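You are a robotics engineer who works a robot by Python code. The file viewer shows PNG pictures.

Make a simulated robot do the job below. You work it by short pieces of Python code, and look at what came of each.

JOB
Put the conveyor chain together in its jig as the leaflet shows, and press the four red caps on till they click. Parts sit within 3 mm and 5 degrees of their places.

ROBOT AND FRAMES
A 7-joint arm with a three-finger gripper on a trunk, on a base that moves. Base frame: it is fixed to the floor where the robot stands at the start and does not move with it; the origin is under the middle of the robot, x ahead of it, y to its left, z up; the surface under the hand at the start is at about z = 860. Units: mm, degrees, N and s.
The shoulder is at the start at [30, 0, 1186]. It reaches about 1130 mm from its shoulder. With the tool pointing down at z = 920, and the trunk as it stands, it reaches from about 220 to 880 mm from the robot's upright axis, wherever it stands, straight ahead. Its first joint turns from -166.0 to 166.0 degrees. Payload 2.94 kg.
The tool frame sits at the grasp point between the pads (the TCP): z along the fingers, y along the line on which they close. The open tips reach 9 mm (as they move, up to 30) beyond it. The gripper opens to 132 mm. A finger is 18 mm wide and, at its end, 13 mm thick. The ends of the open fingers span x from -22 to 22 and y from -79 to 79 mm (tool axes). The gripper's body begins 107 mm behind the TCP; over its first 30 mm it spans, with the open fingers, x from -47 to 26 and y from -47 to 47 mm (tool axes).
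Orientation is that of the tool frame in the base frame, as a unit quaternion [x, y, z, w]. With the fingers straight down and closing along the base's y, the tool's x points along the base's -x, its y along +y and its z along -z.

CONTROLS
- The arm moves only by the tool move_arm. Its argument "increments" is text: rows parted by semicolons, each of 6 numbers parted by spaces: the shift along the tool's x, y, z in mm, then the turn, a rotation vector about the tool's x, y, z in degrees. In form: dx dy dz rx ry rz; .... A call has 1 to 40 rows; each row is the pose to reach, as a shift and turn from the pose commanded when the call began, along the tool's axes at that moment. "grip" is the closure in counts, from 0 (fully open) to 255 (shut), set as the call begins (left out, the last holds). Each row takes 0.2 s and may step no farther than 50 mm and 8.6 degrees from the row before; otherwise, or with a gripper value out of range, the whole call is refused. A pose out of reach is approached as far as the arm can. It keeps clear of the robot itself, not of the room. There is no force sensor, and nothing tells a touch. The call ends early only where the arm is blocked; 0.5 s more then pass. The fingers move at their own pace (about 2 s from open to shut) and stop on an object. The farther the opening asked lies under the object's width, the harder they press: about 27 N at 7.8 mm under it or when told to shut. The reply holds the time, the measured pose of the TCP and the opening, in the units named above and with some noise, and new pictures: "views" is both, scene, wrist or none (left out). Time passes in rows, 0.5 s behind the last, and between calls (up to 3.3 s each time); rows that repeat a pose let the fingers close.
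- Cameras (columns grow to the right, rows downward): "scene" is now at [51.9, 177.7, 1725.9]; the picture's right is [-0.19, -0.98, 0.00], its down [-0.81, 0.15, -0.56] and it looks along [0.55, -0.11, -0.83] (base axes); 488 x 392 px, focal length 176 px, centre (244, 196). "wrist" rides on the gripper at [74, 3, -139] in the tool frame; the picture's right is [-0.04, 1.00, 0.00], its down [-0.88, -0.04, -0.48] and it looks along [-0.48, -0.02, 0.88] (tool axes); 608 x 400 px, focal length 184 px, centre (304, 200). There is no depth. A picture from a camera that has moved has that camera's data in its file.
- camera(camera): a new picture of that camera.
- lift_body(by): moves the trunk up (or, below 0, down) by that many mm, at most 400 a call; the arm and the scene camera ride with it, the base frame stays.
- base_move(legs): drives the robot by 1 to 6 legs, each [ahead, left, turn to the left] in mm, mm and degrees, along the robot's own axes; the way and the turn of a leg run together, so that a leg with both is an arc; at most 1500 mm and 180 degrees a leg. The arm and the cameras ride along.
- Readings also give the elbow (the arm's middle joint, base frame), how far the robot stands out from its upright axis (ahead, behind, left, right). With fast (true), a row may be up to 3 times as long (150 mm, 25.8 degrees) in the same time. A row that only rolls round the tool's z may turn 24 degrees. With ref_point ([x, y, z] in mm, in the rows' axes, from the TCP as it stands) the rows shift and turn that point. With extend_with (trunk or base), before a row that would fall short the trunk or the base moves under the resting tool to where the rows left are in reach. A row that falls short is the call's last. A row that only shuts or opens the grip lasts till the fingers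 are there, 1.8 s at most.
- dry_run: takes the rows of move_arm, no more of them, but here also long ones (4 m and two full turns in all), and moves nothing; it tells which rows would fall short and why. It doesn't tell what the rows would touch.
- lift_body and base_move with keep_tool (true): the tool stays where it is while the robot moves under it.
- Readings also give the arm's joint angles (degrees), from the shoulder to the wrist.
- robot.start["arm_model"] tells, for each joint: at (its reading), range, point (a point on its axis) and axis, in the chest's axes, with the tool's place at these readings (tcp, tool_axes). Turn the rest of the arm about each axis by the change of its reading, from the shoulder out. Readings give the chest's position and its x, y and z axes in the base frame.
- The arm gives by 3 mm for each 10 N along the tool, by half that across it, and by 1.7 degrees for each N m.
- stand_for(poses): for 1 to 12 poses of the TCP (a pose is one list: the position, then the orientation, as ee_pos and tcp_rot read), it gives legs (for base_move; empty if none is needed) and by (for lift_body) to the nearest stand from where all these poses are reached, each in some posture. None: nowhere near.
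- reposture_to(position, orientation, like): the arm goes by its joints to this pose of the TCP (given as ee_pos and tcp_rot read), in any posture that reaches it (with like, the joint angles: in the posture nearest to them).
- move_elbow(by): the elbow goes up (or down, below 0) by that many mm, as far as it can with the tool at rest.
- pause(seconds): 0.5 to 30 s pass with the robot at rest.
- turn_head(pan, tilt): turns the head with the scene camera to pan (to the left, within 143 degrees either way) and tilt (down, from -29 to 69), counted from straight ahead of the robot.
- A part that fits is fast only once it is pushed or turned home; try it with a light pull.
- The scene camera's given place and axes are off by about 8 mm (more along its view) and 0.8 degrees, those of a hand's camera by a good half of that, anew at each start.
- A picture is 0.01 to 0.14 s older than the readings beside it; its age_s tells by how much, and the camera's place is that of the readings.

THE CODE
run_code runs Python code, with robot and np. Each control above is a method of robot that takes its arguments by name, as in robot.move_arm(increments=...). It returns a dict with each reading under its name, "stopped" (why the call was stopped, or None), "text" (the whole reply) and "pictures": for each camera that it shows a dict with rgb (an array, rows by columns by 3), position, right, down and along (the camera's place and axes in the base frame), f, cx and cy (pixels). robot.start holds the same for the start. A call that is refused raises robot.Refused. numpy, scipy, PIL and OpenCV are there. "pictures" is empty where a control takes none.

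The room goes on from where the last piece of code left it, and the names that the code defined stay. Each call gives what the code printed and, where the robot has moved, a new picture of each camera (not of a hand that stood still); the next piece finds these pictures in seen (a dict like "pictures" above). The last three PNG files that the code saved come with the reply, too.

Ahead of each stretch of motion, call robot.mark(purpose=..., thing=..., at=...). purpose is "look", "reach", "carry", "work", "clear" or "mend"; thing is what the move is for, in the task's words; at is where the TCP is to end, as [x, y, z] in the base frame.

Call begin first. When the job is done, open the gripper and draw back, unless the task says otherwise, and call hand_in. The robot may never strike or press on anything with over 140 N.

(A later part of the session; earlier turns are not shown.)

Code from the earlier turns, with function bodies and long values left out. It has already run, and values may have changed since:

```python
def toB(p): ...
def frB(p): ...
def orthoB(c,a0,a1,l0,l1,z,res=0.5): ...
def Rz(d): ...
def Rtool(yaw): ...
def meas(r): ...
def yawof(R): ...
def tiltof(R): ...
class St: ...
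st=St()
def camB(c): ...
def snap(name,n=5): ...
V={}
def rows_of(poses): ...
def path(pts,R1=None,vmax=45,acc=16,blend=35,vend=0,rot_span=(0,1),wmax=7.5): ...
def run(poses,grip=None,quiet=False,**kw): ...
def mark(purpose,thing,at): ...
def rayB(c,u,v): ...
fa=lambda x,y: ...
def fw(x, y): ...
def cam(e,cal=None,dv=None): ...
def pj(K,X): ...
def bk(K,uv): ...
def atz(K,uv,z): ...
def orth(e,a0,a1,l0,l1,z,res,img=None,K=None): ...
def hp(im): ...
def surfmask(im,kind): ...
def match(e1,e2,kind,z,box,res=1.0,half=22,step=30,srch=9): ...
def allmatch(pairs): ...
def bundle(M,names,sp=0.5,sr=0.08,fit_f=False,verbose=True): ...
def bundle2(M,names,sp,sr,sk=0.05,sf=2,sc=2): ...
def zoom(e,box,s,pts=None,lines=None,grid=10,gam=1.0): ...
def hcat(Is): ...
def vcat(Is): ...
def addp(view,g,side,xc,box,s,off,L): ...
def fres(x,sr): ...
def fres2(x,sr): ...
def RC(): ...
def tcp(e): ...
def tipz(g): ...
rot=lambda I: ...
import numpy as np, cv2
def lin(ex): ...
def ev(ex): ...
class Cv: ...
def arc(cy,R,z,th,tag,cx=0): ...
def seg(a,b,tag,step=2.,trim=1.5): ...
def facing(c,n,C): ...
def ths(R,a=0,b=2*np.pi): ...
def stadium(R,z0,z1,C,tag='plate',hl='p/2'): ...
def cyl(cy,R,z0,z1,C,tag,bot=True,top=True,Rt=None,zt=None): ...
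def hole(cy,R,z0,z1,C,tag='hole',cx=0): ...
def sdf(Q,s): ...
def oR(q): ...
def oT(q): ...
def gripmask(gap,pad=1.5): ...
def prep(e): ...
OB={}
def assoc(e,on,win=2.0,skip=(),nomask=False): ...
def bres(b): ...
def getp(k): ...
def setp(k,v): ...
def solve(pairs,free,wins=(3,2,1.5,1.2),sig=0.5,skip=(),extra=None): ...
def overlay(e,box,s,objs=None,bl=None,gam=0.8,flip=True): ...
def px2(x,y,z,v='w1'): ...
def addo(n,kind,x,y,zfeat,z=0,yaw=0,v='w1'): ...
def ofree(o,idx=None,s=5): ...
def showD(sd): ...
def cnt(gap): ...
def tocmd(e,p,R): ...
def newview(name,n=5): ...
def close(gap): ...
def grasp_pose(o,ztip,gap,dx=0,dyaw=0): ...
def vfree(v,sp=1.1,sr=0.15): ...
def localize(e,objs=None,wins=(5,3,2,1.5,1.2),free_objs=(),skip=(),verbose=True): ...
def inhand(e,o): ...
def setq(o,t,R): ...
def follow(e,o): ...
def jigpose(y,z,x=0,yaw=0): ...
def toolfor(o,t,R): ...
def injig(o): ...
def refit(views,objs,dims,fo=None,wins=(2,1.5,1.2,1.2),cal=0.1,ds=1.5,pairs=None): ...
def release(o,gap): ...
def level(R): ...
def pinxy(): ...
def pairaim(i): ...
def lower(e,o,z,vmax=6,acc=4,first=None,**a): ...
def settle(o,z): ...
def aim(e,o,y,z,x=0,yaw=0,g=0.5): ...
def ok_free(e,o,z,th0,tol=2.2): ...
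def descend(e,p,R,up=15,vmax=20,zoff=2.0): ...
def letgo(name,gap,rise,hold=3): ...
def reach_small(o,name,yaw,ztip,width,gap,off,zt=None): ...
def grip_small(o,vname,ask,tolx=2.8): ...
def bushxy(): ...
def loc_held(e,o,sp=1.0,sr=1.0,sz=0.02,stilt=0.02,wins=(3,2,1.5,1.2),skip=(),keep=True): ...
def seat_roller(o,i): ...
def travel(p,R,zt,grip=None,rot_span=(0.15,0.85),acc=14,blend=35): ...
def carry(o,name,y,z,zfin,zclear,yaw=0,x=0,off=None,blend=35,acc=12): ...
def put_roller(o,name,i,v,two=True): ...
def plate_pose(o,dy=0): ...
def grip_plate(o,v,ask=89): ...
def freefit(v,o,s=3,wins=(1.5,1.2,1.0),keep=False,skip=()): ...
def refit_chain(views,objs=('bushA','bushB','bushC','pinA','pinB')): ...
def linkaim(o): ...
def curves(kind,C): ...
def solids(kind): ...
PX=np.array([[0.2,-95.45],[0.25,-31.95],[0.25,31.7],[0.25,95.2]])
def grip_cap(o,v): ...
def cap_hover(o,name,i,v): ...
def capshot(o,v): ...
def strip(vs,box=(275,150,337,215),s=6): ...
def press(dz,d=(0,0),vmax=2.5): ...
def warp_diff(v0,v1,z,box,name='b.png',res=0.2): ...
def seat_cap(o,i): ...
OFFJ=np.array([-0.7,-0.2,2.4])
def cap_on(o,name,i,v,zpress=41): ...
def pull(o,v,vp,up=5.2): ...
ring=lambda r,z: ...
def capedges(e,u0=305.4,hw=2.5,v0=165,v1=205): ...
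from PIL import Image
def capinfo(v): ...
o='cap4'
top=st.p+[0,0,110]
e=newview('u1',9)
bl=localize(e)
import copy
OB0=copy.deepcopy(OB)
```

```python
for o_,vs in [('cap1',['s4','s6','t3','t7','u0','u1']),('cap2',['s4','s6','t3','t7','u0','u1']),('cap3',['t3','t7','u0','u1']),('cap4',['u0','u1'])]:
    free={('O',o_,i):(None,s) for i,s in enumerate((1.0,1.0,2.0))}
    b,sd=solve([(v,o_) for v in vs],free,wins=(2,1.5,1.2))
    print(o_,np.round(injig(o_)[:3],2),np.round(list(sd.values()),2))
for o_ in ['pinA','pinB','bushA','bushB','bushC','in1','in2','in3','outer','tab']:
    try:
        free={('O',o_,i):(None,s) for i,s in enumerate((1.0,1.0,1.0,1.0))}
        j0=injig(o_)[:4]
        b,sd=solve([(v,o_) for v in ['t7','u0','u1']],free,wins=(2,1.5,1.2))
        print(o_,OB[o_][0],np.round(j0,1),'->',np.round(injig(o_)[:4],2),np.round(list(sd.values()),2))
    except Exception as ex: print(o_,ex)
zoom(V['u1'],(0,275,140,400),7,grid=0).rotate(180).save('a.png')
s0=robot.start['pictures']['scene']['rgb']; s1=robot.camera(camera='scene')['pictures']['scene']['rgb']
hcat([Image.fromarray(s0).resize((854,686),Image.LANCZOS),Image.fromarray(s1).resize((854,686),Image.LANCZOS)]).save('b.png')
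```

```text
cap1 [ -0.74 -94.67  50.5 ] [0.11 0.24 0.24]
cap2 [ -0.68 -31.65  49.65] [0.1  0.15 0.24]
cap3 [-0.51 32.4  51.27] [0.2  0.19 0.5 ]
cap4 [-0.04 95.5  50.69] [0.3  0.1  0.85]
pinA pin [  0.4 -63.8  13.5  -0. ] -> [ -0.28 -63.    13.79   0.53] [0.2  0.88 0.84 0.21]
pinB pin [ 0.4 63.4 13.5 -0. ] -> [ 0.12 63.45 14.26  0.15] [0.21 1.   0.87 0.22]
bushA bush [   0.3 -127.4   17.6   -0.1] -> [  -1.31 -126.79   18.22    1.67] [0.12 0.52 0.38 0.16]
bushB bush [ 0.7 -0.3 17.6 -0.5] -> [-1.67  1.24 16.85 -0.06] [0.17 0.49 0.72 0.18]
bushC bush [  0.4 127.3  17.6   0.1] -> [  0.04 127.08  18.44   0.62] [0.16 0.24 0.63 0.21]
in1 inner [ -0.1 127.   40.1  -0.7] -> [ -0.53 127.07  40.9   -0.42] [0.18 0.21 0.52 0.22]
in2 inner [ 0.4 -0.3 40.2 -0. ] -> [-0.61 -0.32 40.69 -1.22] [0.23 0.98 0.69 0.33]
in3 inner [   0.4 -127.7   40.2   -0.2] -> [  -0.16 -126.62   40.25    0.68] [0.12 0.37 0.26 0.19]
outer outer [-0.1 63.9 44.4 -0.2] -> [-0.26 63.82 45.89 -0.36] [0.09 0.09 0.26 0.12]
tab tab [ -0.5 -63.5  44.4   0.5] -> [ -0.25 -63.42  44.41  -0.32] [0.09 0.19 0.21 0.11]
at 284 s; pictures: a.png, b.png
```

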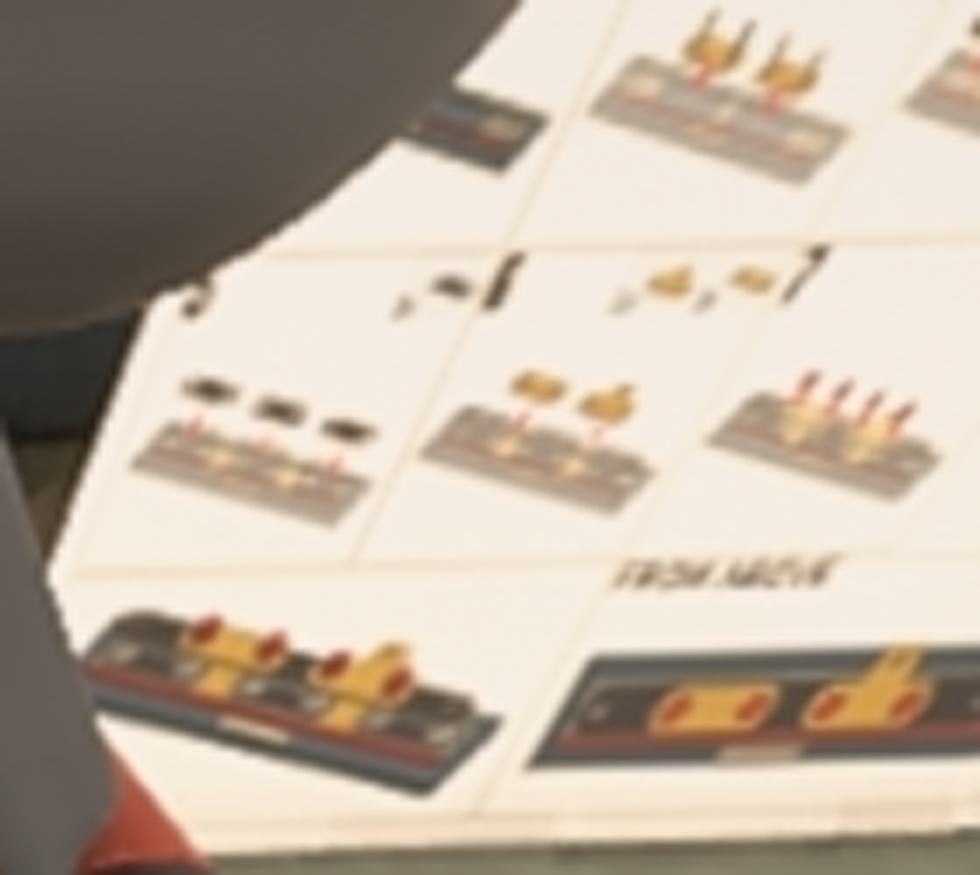

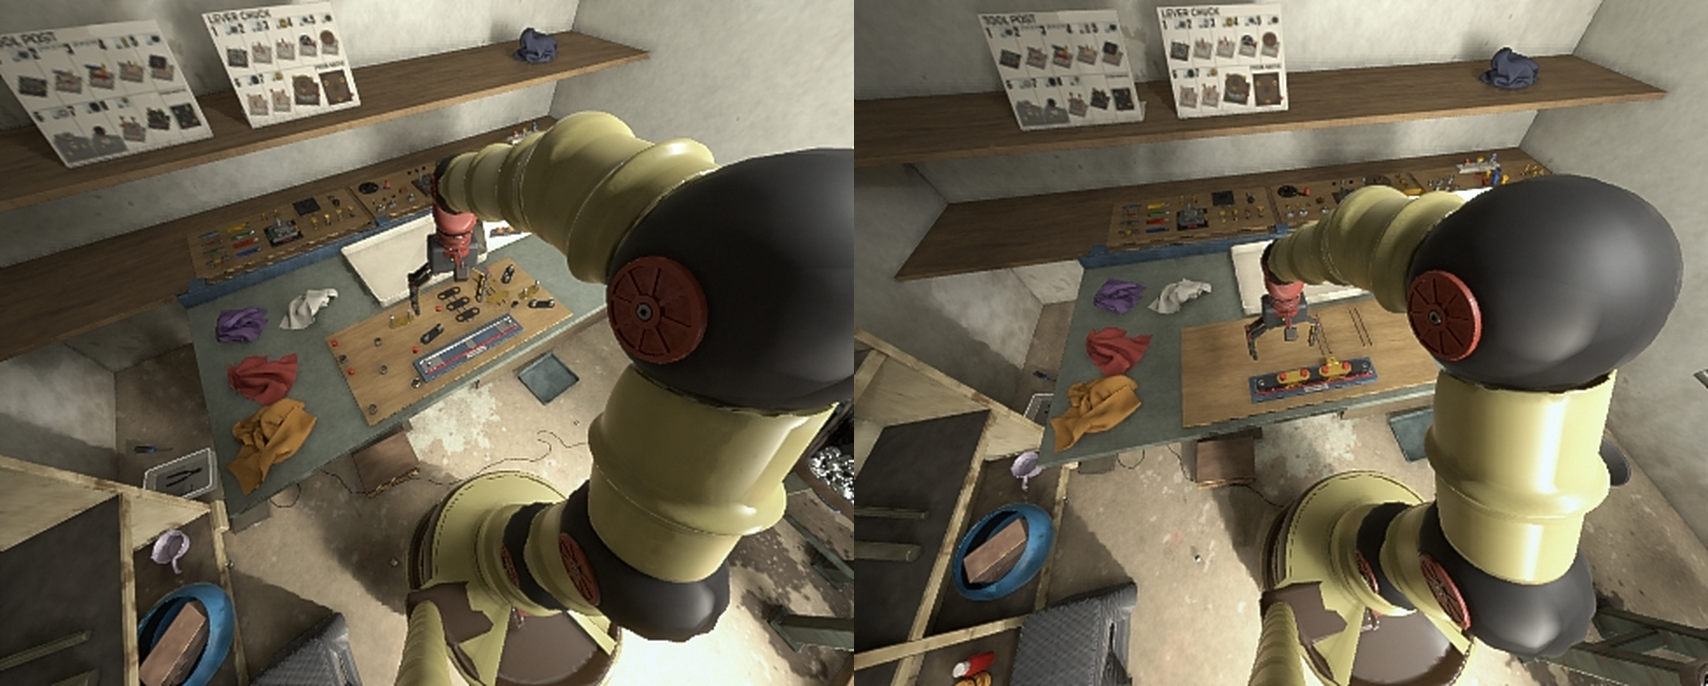

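```python
OB.clear(); OB.update(copy.deepcopy(OB0))
for i,(o_,vs) in enumerate([('cap1',['r13','r20','s0','s4','s6','t0','t3','t7','u0']),('cap2',['s4','s6','t0','t3','t7','u0']),('cap3',['t0','t3','t7','u0']),('cap4',['u0','u1'])]):
    out=[]
    for v in vs:
        t,R=jigpose(PX[i][1],49.5,PX[i][0]); setq(o_,t,R)
        if o_ not in V[v]['objs']: V[v]['objs'].append(o_)
        b,sd=solve([(v,o_)],{('O',o_,2):(None,2.0)},wins=(2,1.5,1.2))
        out.append('%s %.1f'%(v,injig(o_)[2]))
    print(o_,out)
for o_ in ['outer','tab']:
    out=[]
    for v in ['r13','r20','s0','s6','t0','t3','t7','u0','u1']:
        OB[o_][1][:]=OB0[o_][1]
        b,sd=solve([(v,o_)],{('O',o_,k):(None,s) for k,s in enumerate((.5,.5,2,.5))},wins=(2,1.5,1.2))
        out.append('%s %.1f'%(v,injig(o_)[2]))
    print(o_,out)
warp_diff('s0','u0',48.4,(500,590,-272.4-130,-272.4+190))
```

```text
cap1 ['r13 49.2', 'r20 49.2', 's0 49.4', 's4 49.6', 's6 49.4', 't0 49.4', 't3 49.5', 't7 49.6', 'u0 49.7']
cap2 ['s4 49.1', 's6 49.1', 't0 49.1', 't3 49.1', 't7 49.1', 'u0 49.3']
cap3 ['t0 49.7', 't3 49.5', 't7 49.5', 'u0 49.3']
cap4 ['u0 49.6', 'u1 50.1']
outer ['r13 45.5', 'r20 45.4', 's0 45.9', 's6 44.7', 't0 46.0', 't3 46.0', 't7 45.4', 'u0 45.9', 'u1 48.0']
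tab ['r13 44.7', 'r20 45.3', 's0 45.9', 's6 44.8', 't0 44.8', 't3 44.7', 't7 44.8', 'u0 44.7', 'u1 44.9']
at 284 s; pictures: b.png
```

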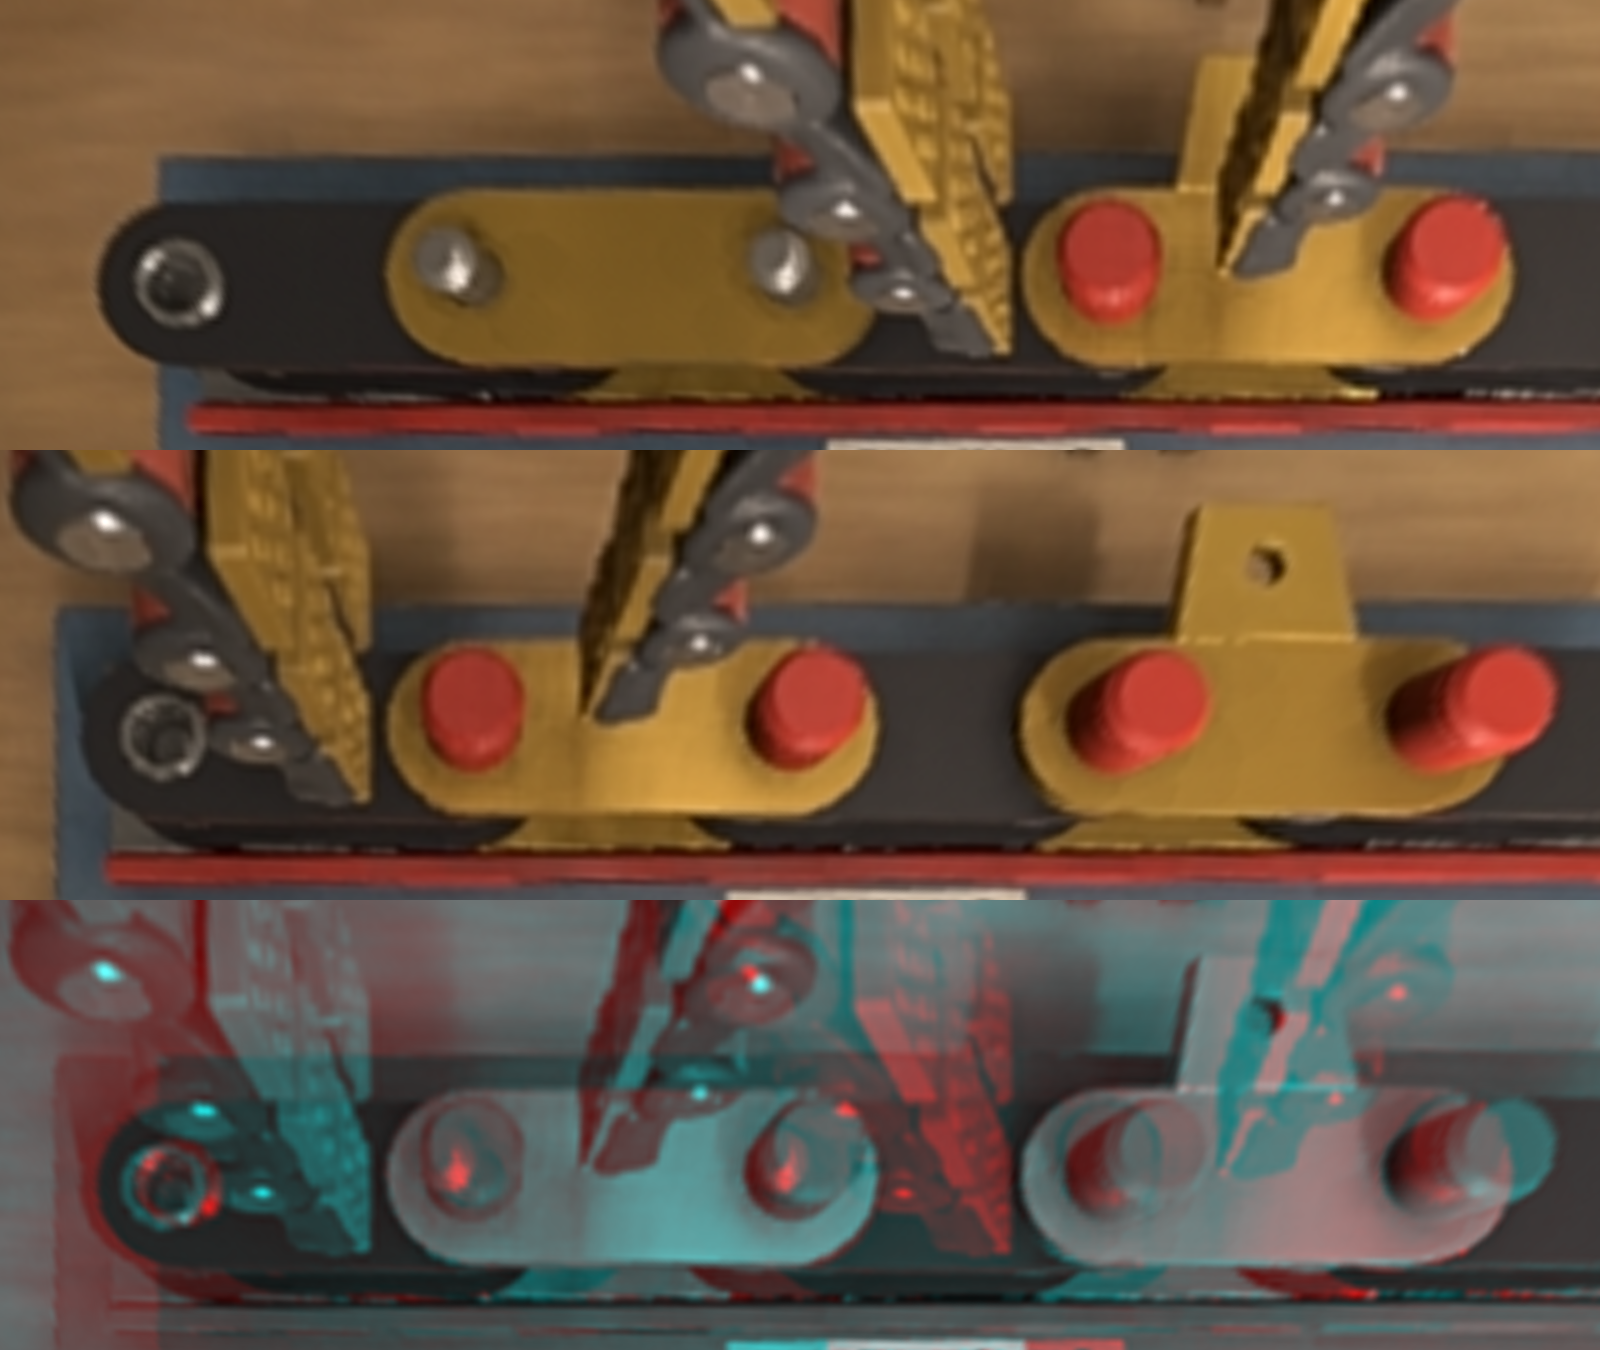

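Request:
hand_in()

```text
Handed in.
```

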